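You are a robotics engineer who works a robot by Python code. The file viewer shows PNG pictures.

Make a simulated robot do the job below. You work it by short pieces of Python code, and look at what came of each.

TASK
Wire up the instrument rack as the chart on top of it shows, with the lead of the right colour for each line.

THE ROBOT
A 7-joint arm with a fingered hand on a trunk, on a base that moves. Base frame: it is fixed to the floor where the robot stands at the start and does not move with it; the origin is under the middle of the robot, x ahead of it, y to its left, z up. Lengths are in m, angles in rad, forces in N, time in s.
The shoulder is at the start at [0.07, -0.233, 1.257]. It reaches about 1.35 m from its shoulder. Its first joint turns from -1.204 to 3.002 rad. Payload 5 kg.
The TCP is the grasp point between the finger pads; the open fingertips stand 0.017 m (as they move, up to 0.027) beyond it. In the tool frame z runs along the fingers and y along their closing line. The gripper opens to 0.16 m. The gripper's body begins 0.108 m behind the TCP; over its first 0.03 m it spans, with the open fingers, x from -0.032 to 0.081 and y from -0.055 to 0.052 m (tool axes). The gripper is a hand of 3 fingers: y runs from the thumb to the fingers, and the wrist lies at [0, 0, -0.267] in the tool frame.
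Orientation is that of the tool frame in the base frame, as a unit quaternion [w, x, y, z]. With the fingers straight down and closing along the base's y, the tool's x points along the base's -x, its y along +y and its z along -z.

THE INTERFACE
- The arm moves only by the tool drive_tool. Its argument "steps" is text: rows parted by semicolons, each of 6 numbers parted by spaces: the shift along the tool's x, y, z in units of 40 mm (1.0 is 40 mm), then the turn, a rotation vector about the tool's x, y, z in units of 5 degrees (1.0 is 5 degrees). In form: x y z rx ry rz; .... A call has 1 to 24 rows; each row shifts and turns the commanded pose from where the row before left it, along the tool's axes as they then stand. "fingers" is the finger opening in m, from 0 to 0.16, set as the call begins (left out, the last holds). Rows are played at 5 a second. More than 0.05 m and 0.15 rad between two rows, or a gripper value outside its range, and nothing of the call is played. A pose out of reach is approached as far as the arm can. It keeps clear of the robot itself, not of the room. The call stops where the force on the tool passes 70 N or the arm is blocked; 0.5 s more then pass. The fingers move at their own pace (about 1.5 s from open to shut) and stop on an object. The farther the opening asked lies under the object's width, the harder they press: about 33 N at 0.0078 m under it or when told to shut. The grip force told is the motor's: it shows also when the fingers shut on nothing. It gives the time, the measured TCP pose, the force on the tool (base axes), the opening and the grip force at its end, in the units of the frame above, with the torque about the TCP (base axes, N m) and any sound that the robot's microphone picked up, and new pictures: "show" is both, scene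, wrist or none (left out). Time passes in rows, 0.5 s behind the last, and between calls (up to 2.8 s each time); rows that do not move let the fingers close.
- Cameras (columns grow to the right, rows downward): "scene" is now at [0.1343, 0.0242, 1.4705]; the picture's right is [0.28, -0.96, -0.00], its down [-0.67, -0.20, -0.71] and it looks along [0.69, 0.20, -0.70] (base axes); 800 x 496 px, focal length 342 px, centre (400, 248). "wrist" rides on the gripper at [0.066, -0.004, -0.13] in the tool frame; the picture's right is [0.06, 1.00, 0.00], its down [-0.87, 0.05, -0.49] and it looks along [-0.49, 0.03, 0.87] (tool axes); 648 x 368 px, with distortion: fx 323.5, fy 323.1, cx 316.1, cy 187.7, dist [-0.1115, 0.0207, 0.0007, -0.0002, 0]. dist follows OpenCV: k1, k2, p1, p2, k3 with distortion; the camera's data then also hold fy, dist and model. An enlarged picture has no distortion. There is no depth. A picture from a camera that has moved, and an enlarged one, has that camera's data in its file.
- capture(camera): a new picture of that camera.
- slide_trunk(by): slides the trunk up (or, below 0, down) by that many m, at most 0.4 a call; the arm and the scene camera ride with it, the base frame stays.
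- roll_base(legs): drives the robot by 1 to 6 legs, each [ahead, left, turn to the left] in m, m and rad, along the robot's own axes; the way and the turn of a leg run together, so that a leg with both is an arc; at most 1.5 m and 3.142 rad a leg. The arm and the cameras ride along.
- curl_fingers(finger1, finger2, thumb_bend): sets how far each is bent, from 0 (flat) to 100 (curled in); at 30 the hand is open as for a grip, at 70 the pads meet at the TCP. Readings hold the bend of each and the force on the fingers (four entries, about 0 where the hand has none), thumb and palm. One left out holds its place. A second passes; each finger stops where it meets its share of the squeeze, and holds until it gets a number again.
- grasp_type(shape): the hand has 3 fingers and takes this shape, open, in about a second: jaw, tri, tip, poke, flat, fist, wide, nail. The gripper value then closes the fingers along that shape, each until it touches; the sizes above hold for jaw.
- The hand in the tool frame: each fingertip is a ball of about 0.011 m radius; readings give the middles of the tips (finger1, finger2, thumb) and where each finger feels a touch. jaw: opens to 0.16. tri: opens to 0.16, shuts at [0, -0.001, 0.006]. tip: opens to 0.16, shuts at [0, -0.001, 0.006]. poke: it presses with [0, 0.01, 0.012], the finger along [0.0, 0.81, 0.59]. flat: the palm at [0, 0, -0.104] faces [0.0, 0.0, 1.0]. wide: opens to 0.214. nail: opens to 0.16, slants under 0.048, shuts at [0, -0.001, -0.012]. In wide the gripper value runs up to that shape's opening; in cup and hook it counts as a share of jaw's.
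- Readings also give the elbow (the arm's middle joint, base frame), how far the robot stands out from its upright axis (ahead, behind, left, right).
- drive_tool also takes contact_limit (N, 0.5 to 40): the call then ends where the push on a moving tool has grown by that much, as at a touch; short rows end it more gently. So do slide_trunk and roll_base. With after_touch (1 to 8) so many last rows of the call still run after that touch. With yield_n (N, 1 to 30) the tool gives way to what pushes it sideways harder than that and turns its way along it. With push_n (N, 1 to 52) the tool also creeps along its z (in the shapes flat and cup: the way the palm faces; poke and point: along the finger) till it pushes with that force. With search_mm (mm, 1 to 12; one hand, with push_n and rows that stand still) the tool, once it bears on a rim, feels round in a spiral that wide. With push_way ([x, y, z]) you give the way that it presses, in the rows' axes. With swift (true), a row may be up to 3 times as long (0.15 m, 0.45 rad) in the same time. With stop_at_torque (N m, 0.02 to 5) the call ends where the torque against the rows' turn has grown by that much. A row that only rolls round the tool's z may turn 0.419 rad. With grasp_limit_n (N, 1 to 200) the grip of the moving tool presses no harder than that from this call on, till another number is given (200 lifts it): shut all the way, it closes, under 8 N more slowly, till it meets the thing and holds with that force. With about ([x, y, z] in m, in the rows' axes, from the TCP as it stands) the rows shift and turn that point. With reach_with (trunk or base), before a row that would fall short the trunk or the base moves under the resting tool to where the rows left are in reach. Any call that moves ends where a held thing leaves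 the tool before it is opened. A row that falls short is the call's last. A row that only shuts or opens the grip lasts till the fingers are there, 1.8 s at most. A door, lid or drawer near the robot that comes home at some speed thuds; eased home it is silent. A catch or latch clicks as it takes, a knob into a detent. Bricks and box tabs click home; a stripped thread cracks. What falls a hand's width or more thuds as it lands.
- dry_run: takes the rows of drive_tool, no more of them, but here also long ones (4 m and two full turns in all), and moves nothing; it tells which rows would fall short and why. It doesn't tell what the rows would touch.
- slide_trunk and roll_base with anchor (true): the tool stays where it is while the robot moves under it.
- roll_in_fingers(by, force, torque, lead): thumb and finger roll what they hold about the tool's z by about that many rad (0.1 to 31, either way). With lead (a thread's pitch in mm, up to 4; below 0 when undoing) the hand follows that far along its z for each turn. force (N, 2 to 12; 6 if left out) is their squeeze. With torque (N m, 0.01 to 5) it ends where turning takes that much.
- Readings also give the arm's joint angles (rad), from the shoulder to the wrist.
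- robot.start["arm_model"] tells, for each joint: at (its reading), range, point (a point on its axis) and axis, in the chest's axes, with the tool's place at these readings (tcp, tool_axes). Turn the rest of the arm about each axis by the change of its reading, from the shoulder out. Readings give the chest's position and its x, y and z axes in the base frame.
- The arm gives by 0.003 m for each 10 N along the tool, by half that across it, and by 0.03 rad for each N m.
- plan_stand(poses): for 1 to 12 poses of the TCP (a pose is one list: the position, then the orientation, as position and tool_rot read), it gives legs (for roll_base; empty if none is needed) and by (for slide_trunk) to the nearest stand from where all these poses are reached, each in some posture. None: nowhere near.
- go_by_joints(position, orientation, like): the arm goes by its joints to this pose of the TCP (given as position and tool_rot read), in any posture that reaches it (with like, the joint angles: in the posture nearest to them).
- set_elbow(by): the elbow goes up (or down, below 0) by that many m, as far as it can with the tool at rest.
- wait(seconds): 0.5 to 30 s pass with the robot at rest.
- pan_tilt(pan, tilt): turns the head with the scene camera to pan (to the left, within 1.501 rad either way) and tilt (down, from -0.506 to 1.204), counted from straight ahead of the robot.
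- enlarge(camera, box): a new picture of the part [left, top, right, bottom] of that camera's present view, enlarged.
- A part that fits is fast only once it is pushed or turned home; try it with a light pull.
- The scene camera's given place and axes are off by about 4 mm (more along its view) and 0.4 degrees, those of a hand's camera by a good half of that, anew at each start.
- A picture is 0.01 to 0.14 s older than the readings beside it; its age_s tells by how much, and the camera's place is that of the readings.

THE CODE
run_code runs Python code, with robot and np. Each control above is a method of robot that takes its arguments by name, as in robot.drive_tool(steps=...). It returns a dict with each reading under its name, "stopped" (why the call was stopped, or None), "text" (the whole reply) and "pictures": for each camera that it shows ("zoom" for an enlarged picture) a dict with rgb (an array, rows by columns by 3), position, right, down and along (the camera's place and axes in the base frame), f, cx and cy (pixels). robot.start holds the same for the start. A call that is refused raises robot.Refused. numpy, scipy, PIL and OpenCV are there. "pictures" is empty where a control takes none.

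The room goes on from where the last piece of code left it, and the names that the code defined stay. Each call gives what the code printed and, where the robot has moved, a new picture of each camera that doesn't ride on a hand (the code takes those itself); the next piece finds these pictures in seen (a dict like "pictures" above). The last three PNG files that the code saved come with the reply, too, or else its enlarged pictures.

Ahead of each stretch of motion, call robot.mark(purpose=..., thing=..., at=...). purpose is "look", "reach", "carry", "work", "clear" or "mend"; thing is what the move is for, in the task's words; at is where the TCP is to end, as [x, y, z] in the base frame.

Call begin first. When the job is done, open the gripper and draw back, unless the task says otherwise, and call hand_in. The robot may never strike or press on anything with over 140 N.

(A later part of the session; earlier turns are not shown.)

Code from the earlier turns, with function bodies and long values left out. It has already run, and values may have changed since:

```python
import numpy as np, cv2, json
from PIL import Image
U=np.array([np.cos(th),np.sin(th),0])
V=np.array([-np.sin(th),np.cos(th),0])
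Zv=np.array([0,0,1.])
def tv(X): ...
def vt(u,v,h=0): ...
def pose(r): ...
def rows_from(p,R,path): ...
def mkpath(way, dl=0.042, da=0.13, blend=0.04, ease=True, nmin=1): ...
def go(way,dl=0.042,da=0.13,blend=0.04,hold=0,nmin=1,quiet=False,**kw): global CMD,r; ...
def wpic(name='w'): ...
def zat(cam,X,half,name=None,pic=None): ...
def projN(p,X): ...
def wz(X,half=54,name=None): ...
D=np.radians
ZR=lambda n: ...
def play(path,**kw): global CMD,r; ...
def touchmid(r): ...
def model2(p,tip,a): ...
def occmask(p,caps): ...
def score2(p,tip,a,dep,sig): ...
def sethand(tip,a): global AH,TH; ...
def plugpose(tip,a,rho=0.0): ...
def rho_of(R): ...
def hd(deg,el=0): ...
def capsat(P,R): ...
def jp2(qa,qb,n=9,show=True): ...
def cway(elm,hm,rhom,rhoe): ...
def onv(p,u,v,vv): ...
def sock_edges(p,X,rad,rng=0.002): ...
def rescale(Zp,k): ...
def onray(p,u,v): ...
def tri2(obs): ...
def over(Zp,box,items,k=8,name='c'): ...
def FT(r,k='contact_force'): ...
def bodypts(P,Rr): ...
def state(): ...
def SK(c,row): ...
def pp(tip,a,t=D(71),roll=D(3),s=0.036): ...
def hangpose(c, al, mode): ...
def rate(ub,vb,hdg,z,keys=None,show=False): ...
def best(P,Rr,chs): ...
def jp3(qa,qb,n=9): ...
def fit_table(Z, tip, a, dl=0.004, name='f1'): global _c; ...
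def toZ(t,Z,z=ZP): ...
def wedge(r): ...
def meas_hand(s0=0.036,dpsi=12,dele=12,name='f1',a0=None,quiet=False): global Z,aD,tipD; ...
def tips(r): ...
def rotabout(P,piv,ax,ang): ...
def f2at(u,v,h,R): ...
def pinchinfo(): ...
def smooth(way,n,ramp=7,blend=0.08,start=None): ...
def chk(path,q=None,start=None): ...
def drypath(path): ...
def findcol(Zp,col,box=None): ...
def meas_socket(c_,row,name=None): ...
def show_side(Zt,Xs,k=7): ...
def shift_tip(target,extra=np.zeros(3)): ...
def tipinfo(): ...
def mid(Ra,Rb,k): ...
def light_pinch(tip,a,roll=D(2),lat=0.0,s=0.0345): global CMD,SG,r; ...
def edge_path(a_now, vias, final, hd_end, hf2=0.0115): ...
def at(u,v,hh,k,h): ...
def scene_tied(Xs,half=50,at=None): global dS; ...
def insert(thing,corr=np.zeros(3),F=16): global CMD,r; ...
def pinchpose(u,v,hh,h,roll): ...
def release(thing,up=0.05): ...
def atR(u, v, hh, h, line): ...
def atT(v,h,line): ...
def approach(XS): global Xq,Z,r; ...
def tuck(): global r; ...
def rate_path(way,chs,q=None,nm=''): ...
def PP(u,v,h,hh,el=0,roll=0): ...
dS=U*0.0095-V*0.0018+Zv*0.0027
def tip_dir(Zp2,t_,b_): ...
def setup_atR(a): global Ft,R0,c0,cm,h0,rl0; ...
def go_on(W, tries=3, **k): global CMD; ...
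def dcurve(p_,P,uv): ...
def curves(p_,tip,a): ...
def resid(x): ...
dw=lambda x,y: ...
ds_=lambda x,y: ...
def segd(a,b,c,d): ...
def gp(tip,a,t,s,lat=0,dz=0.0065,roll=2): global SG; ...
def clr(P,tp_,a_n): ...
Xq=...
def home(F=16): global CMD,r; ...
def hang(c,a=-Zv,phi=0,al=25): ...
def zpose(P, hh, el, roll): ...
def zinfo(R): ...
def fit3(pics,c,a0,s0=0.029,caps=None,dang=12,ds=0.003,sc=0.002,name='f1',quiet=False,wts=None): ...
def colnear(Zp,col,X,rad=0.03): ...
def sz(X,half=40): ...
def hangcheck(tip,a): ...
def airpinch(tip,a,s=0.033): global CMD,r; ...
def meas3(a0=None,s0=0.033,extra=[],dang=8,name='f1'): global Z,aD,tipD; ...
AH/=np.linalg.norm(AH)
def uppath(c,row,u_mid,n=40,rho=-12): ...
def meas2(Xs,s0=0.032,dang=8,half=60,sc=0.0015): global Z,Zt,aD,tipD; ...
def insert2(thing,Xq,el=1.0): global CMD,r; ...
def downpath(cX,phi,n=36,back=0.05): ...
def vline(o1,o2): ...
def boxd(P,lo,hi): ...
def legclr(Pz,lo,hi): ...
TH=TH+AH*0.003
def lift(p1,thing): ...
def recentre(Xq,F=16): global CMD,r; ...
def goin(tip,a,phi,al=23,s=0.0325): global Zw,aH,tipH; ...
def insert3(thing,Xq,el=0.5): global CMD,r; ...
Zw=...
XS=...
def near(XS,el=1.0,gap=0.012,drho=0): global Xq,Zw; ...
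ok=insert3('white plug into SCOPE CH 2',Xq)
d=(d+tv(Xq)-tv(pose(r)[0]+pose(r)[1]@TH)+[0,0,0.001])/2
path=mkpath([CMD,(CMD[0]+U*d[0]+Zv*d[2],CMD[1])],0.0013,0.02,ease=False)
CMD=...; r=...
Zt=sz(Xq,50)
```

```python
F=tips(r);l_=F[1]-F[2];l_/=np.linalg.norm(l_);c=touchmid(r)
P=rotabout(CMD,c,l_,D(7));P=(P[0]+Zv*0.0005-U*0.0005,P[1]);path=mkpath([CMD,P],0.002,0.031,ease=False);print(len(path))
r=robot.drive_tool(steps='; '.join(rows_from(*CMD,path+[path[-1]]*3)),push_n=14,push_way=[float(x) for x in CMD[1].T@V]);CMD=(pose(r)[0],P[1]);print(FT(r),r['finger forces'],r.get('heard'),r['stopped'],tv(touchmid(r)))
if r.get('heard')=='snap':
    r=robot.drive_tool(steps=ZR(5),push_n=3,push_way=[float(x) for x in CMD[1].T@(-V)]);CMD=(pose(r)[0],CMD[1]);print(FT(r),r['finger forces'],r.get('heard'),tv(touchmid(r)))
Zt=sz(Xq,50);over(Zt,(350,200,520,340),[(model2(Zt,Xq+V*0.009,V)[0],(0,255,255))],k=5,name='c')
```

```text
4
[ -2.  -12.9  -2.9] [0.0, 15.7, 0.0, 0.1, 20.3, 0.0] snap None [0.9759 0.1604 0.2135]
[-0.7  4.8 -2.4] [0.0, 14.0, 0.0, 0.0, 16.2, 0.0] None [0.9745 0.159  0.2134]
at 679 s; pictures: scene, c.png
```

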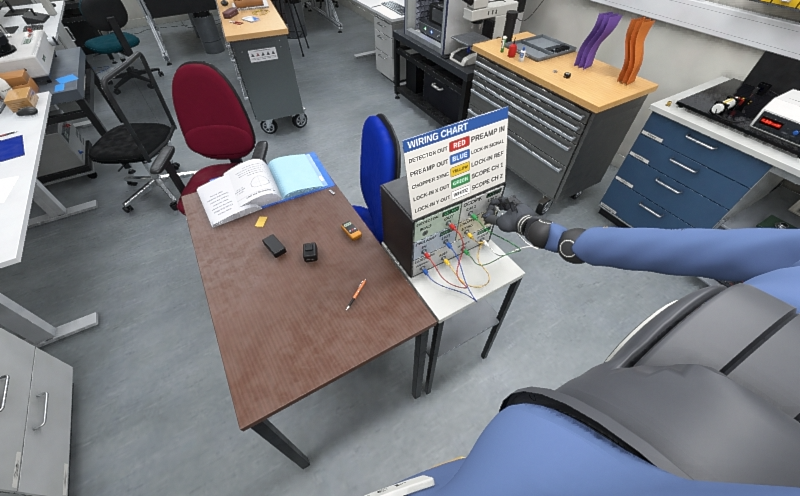

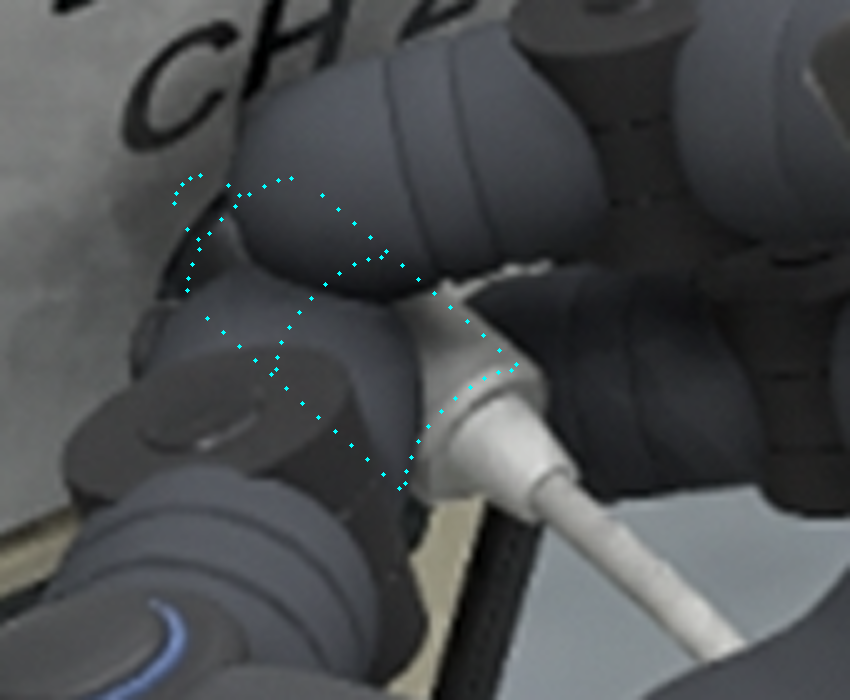

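```python
release('white plug in SCOPE CH 2',up=0.04)
way=[(CMD[0]-V*0.09+Zv*0.04,CMD[1]),zpose(vt(0.95,-0.10,0.30),98,-22,-22)]
p1,m1=smooth(way,10,ramp=3,blend=0.03);print(m1)
if drypath(p1):
    robot.mark(purpose='clear',thing='instrument rack',at=[float(x) for x in p1[-1][0]])
    play(p1,fingers=0.09)
Za_=zat('scene',vt(0.84,0.12,0.12)-dS,68,'za');Zb_=zat('scene',vt(0.84,0.181,0.38)-dS,85,'zb');w=wpic('w')
```

```text
{'time': 681.5, 'stopped': None, 'position': [1.3374, -0.3342, 1.0017], 'tool_rot': [-0.167, 0.684, 0.495, 0.51], 'contact_force': [-0.4, -0.1, 0.1], 'wrist_torque': [-0.01, 0.0, 0.0], 'width': 0.0323, 'finger_force': 0.1, 'fingertips': [[0.0152, 0.0263, 0.0062], [-0.0149, 0.027, 0.0072], [-0.0006, -0.0279, 0.0052]], 'finger forces': [0.0, 0.1, 0.0, 0.0, 0.1, 0.1], 'joint angles': [-0.387, 1.508, -0.501, 1.829, 0.497, -0.447, 2.737], 'robot x, y, heading': [0.3857, -0.6676, 1.177], 'trunk travel left (down, up)': [-0.926, 0.014]}
EXTRA {"joints allow a turn about the tool's z of": [1.745, -5.76]}
0.6813459436752343
  dry: every row is in reach
{'time': 684.0, 'stopped': None, 'position': [1.2514, -0.5139, 1.0417], 'tool_rot': [-0.258, 0.538, 0.631, 0.496], 'contact_force': [0.0, -0.2, -0.1], 'wrist_torque': [0.01, 0.01, 0.03], 'width': 0.0894, 'finger_force': 0.0, 'fingertips': [[0.0152, 0.0546, 0.0065], [-0.0148, 0.0551, 0.0073], [0.0004, -0.0572, 0.0058]], 'finger forces': [0.0, 0.0, 0.1, 0.1, 0.0, 0.1], 'joint angles': [-0.613, 1.813, -0.963, 1.857, 1.206, -0.007, 2.658], 'robot x, y, heading': [0.3857, -0.6676, 1.177], 'trunk travel left (down, up)': [-0.926, 0.014]}
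EXTRA {"joints allow a turn about the tool's z of": [0.349, -5.76]}
at 684 s; pictures: scene, za.png, zb.png, w.png
```

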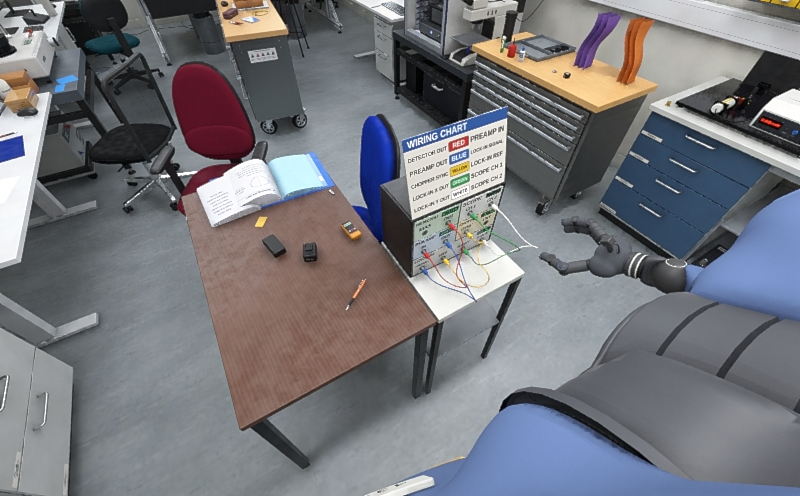

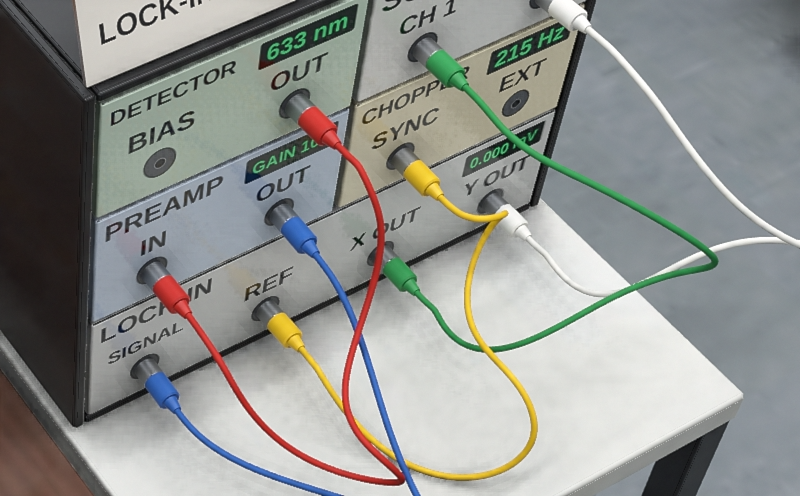

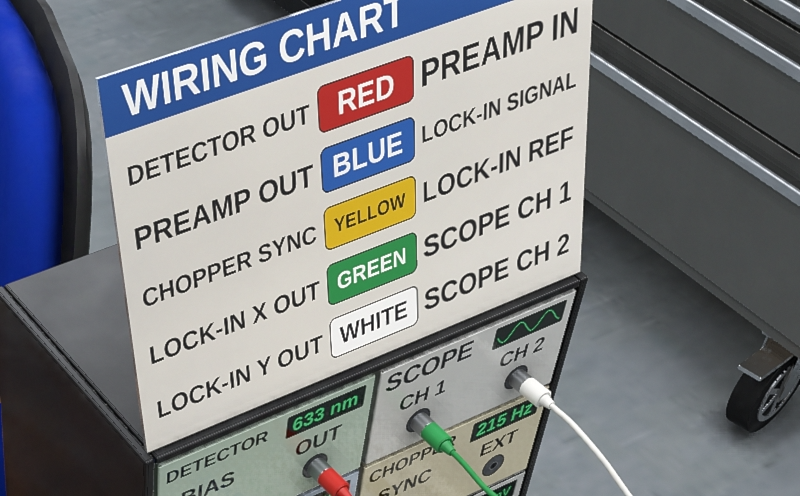

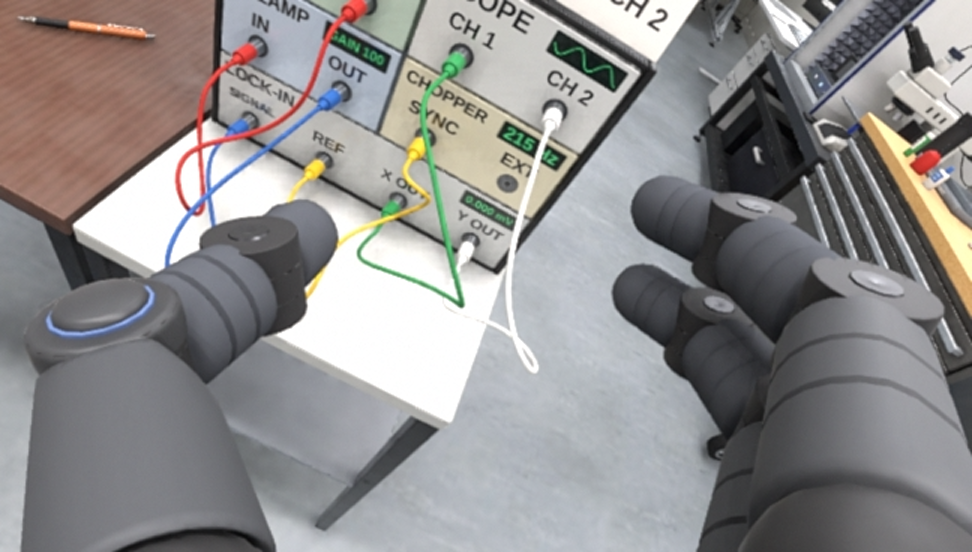

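```python
tiles=[]
for key in ((1,2),(0,1),(1,1),(0,0),(2,1),(1,0),(2,0),(2,2),(3,0),(3,2)):
    Zt=sz(SK(*key),34);c_=projN(Zt,SK(*key)-V*0.016)[0].astype(int);im=Zt['rgb'].copy()
    im=cv2.resize(im[c_[1]-80:c_[1]+80,c_[0]-80:c_[0]+80],(300,300),interpolation=cv2.INTER_CUBIC);tiles.append(im)
Image.fromarray(np.vstack([np.hstack(tiles[:5]),np.hstack(tiles[5:])])).save('all.png')
```

```text
at 684 s; pictures: all.png
```

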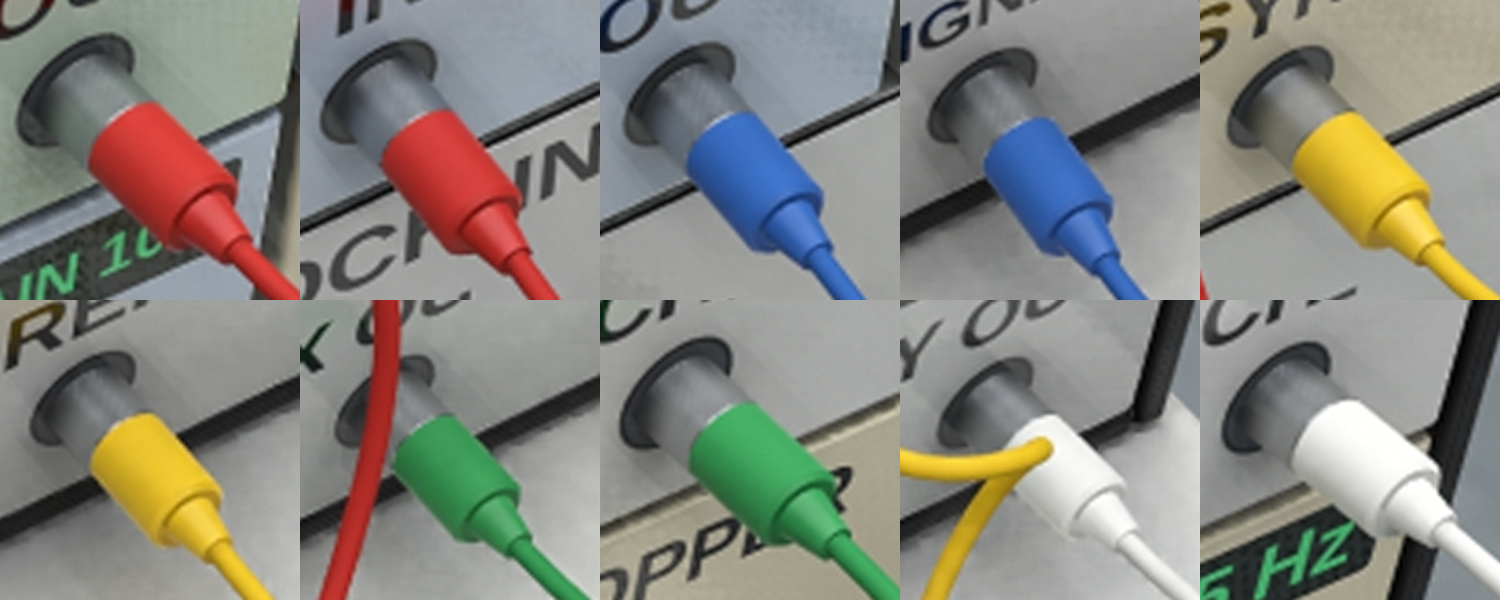

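Request:
hand_in()

```text
Handed in.
```

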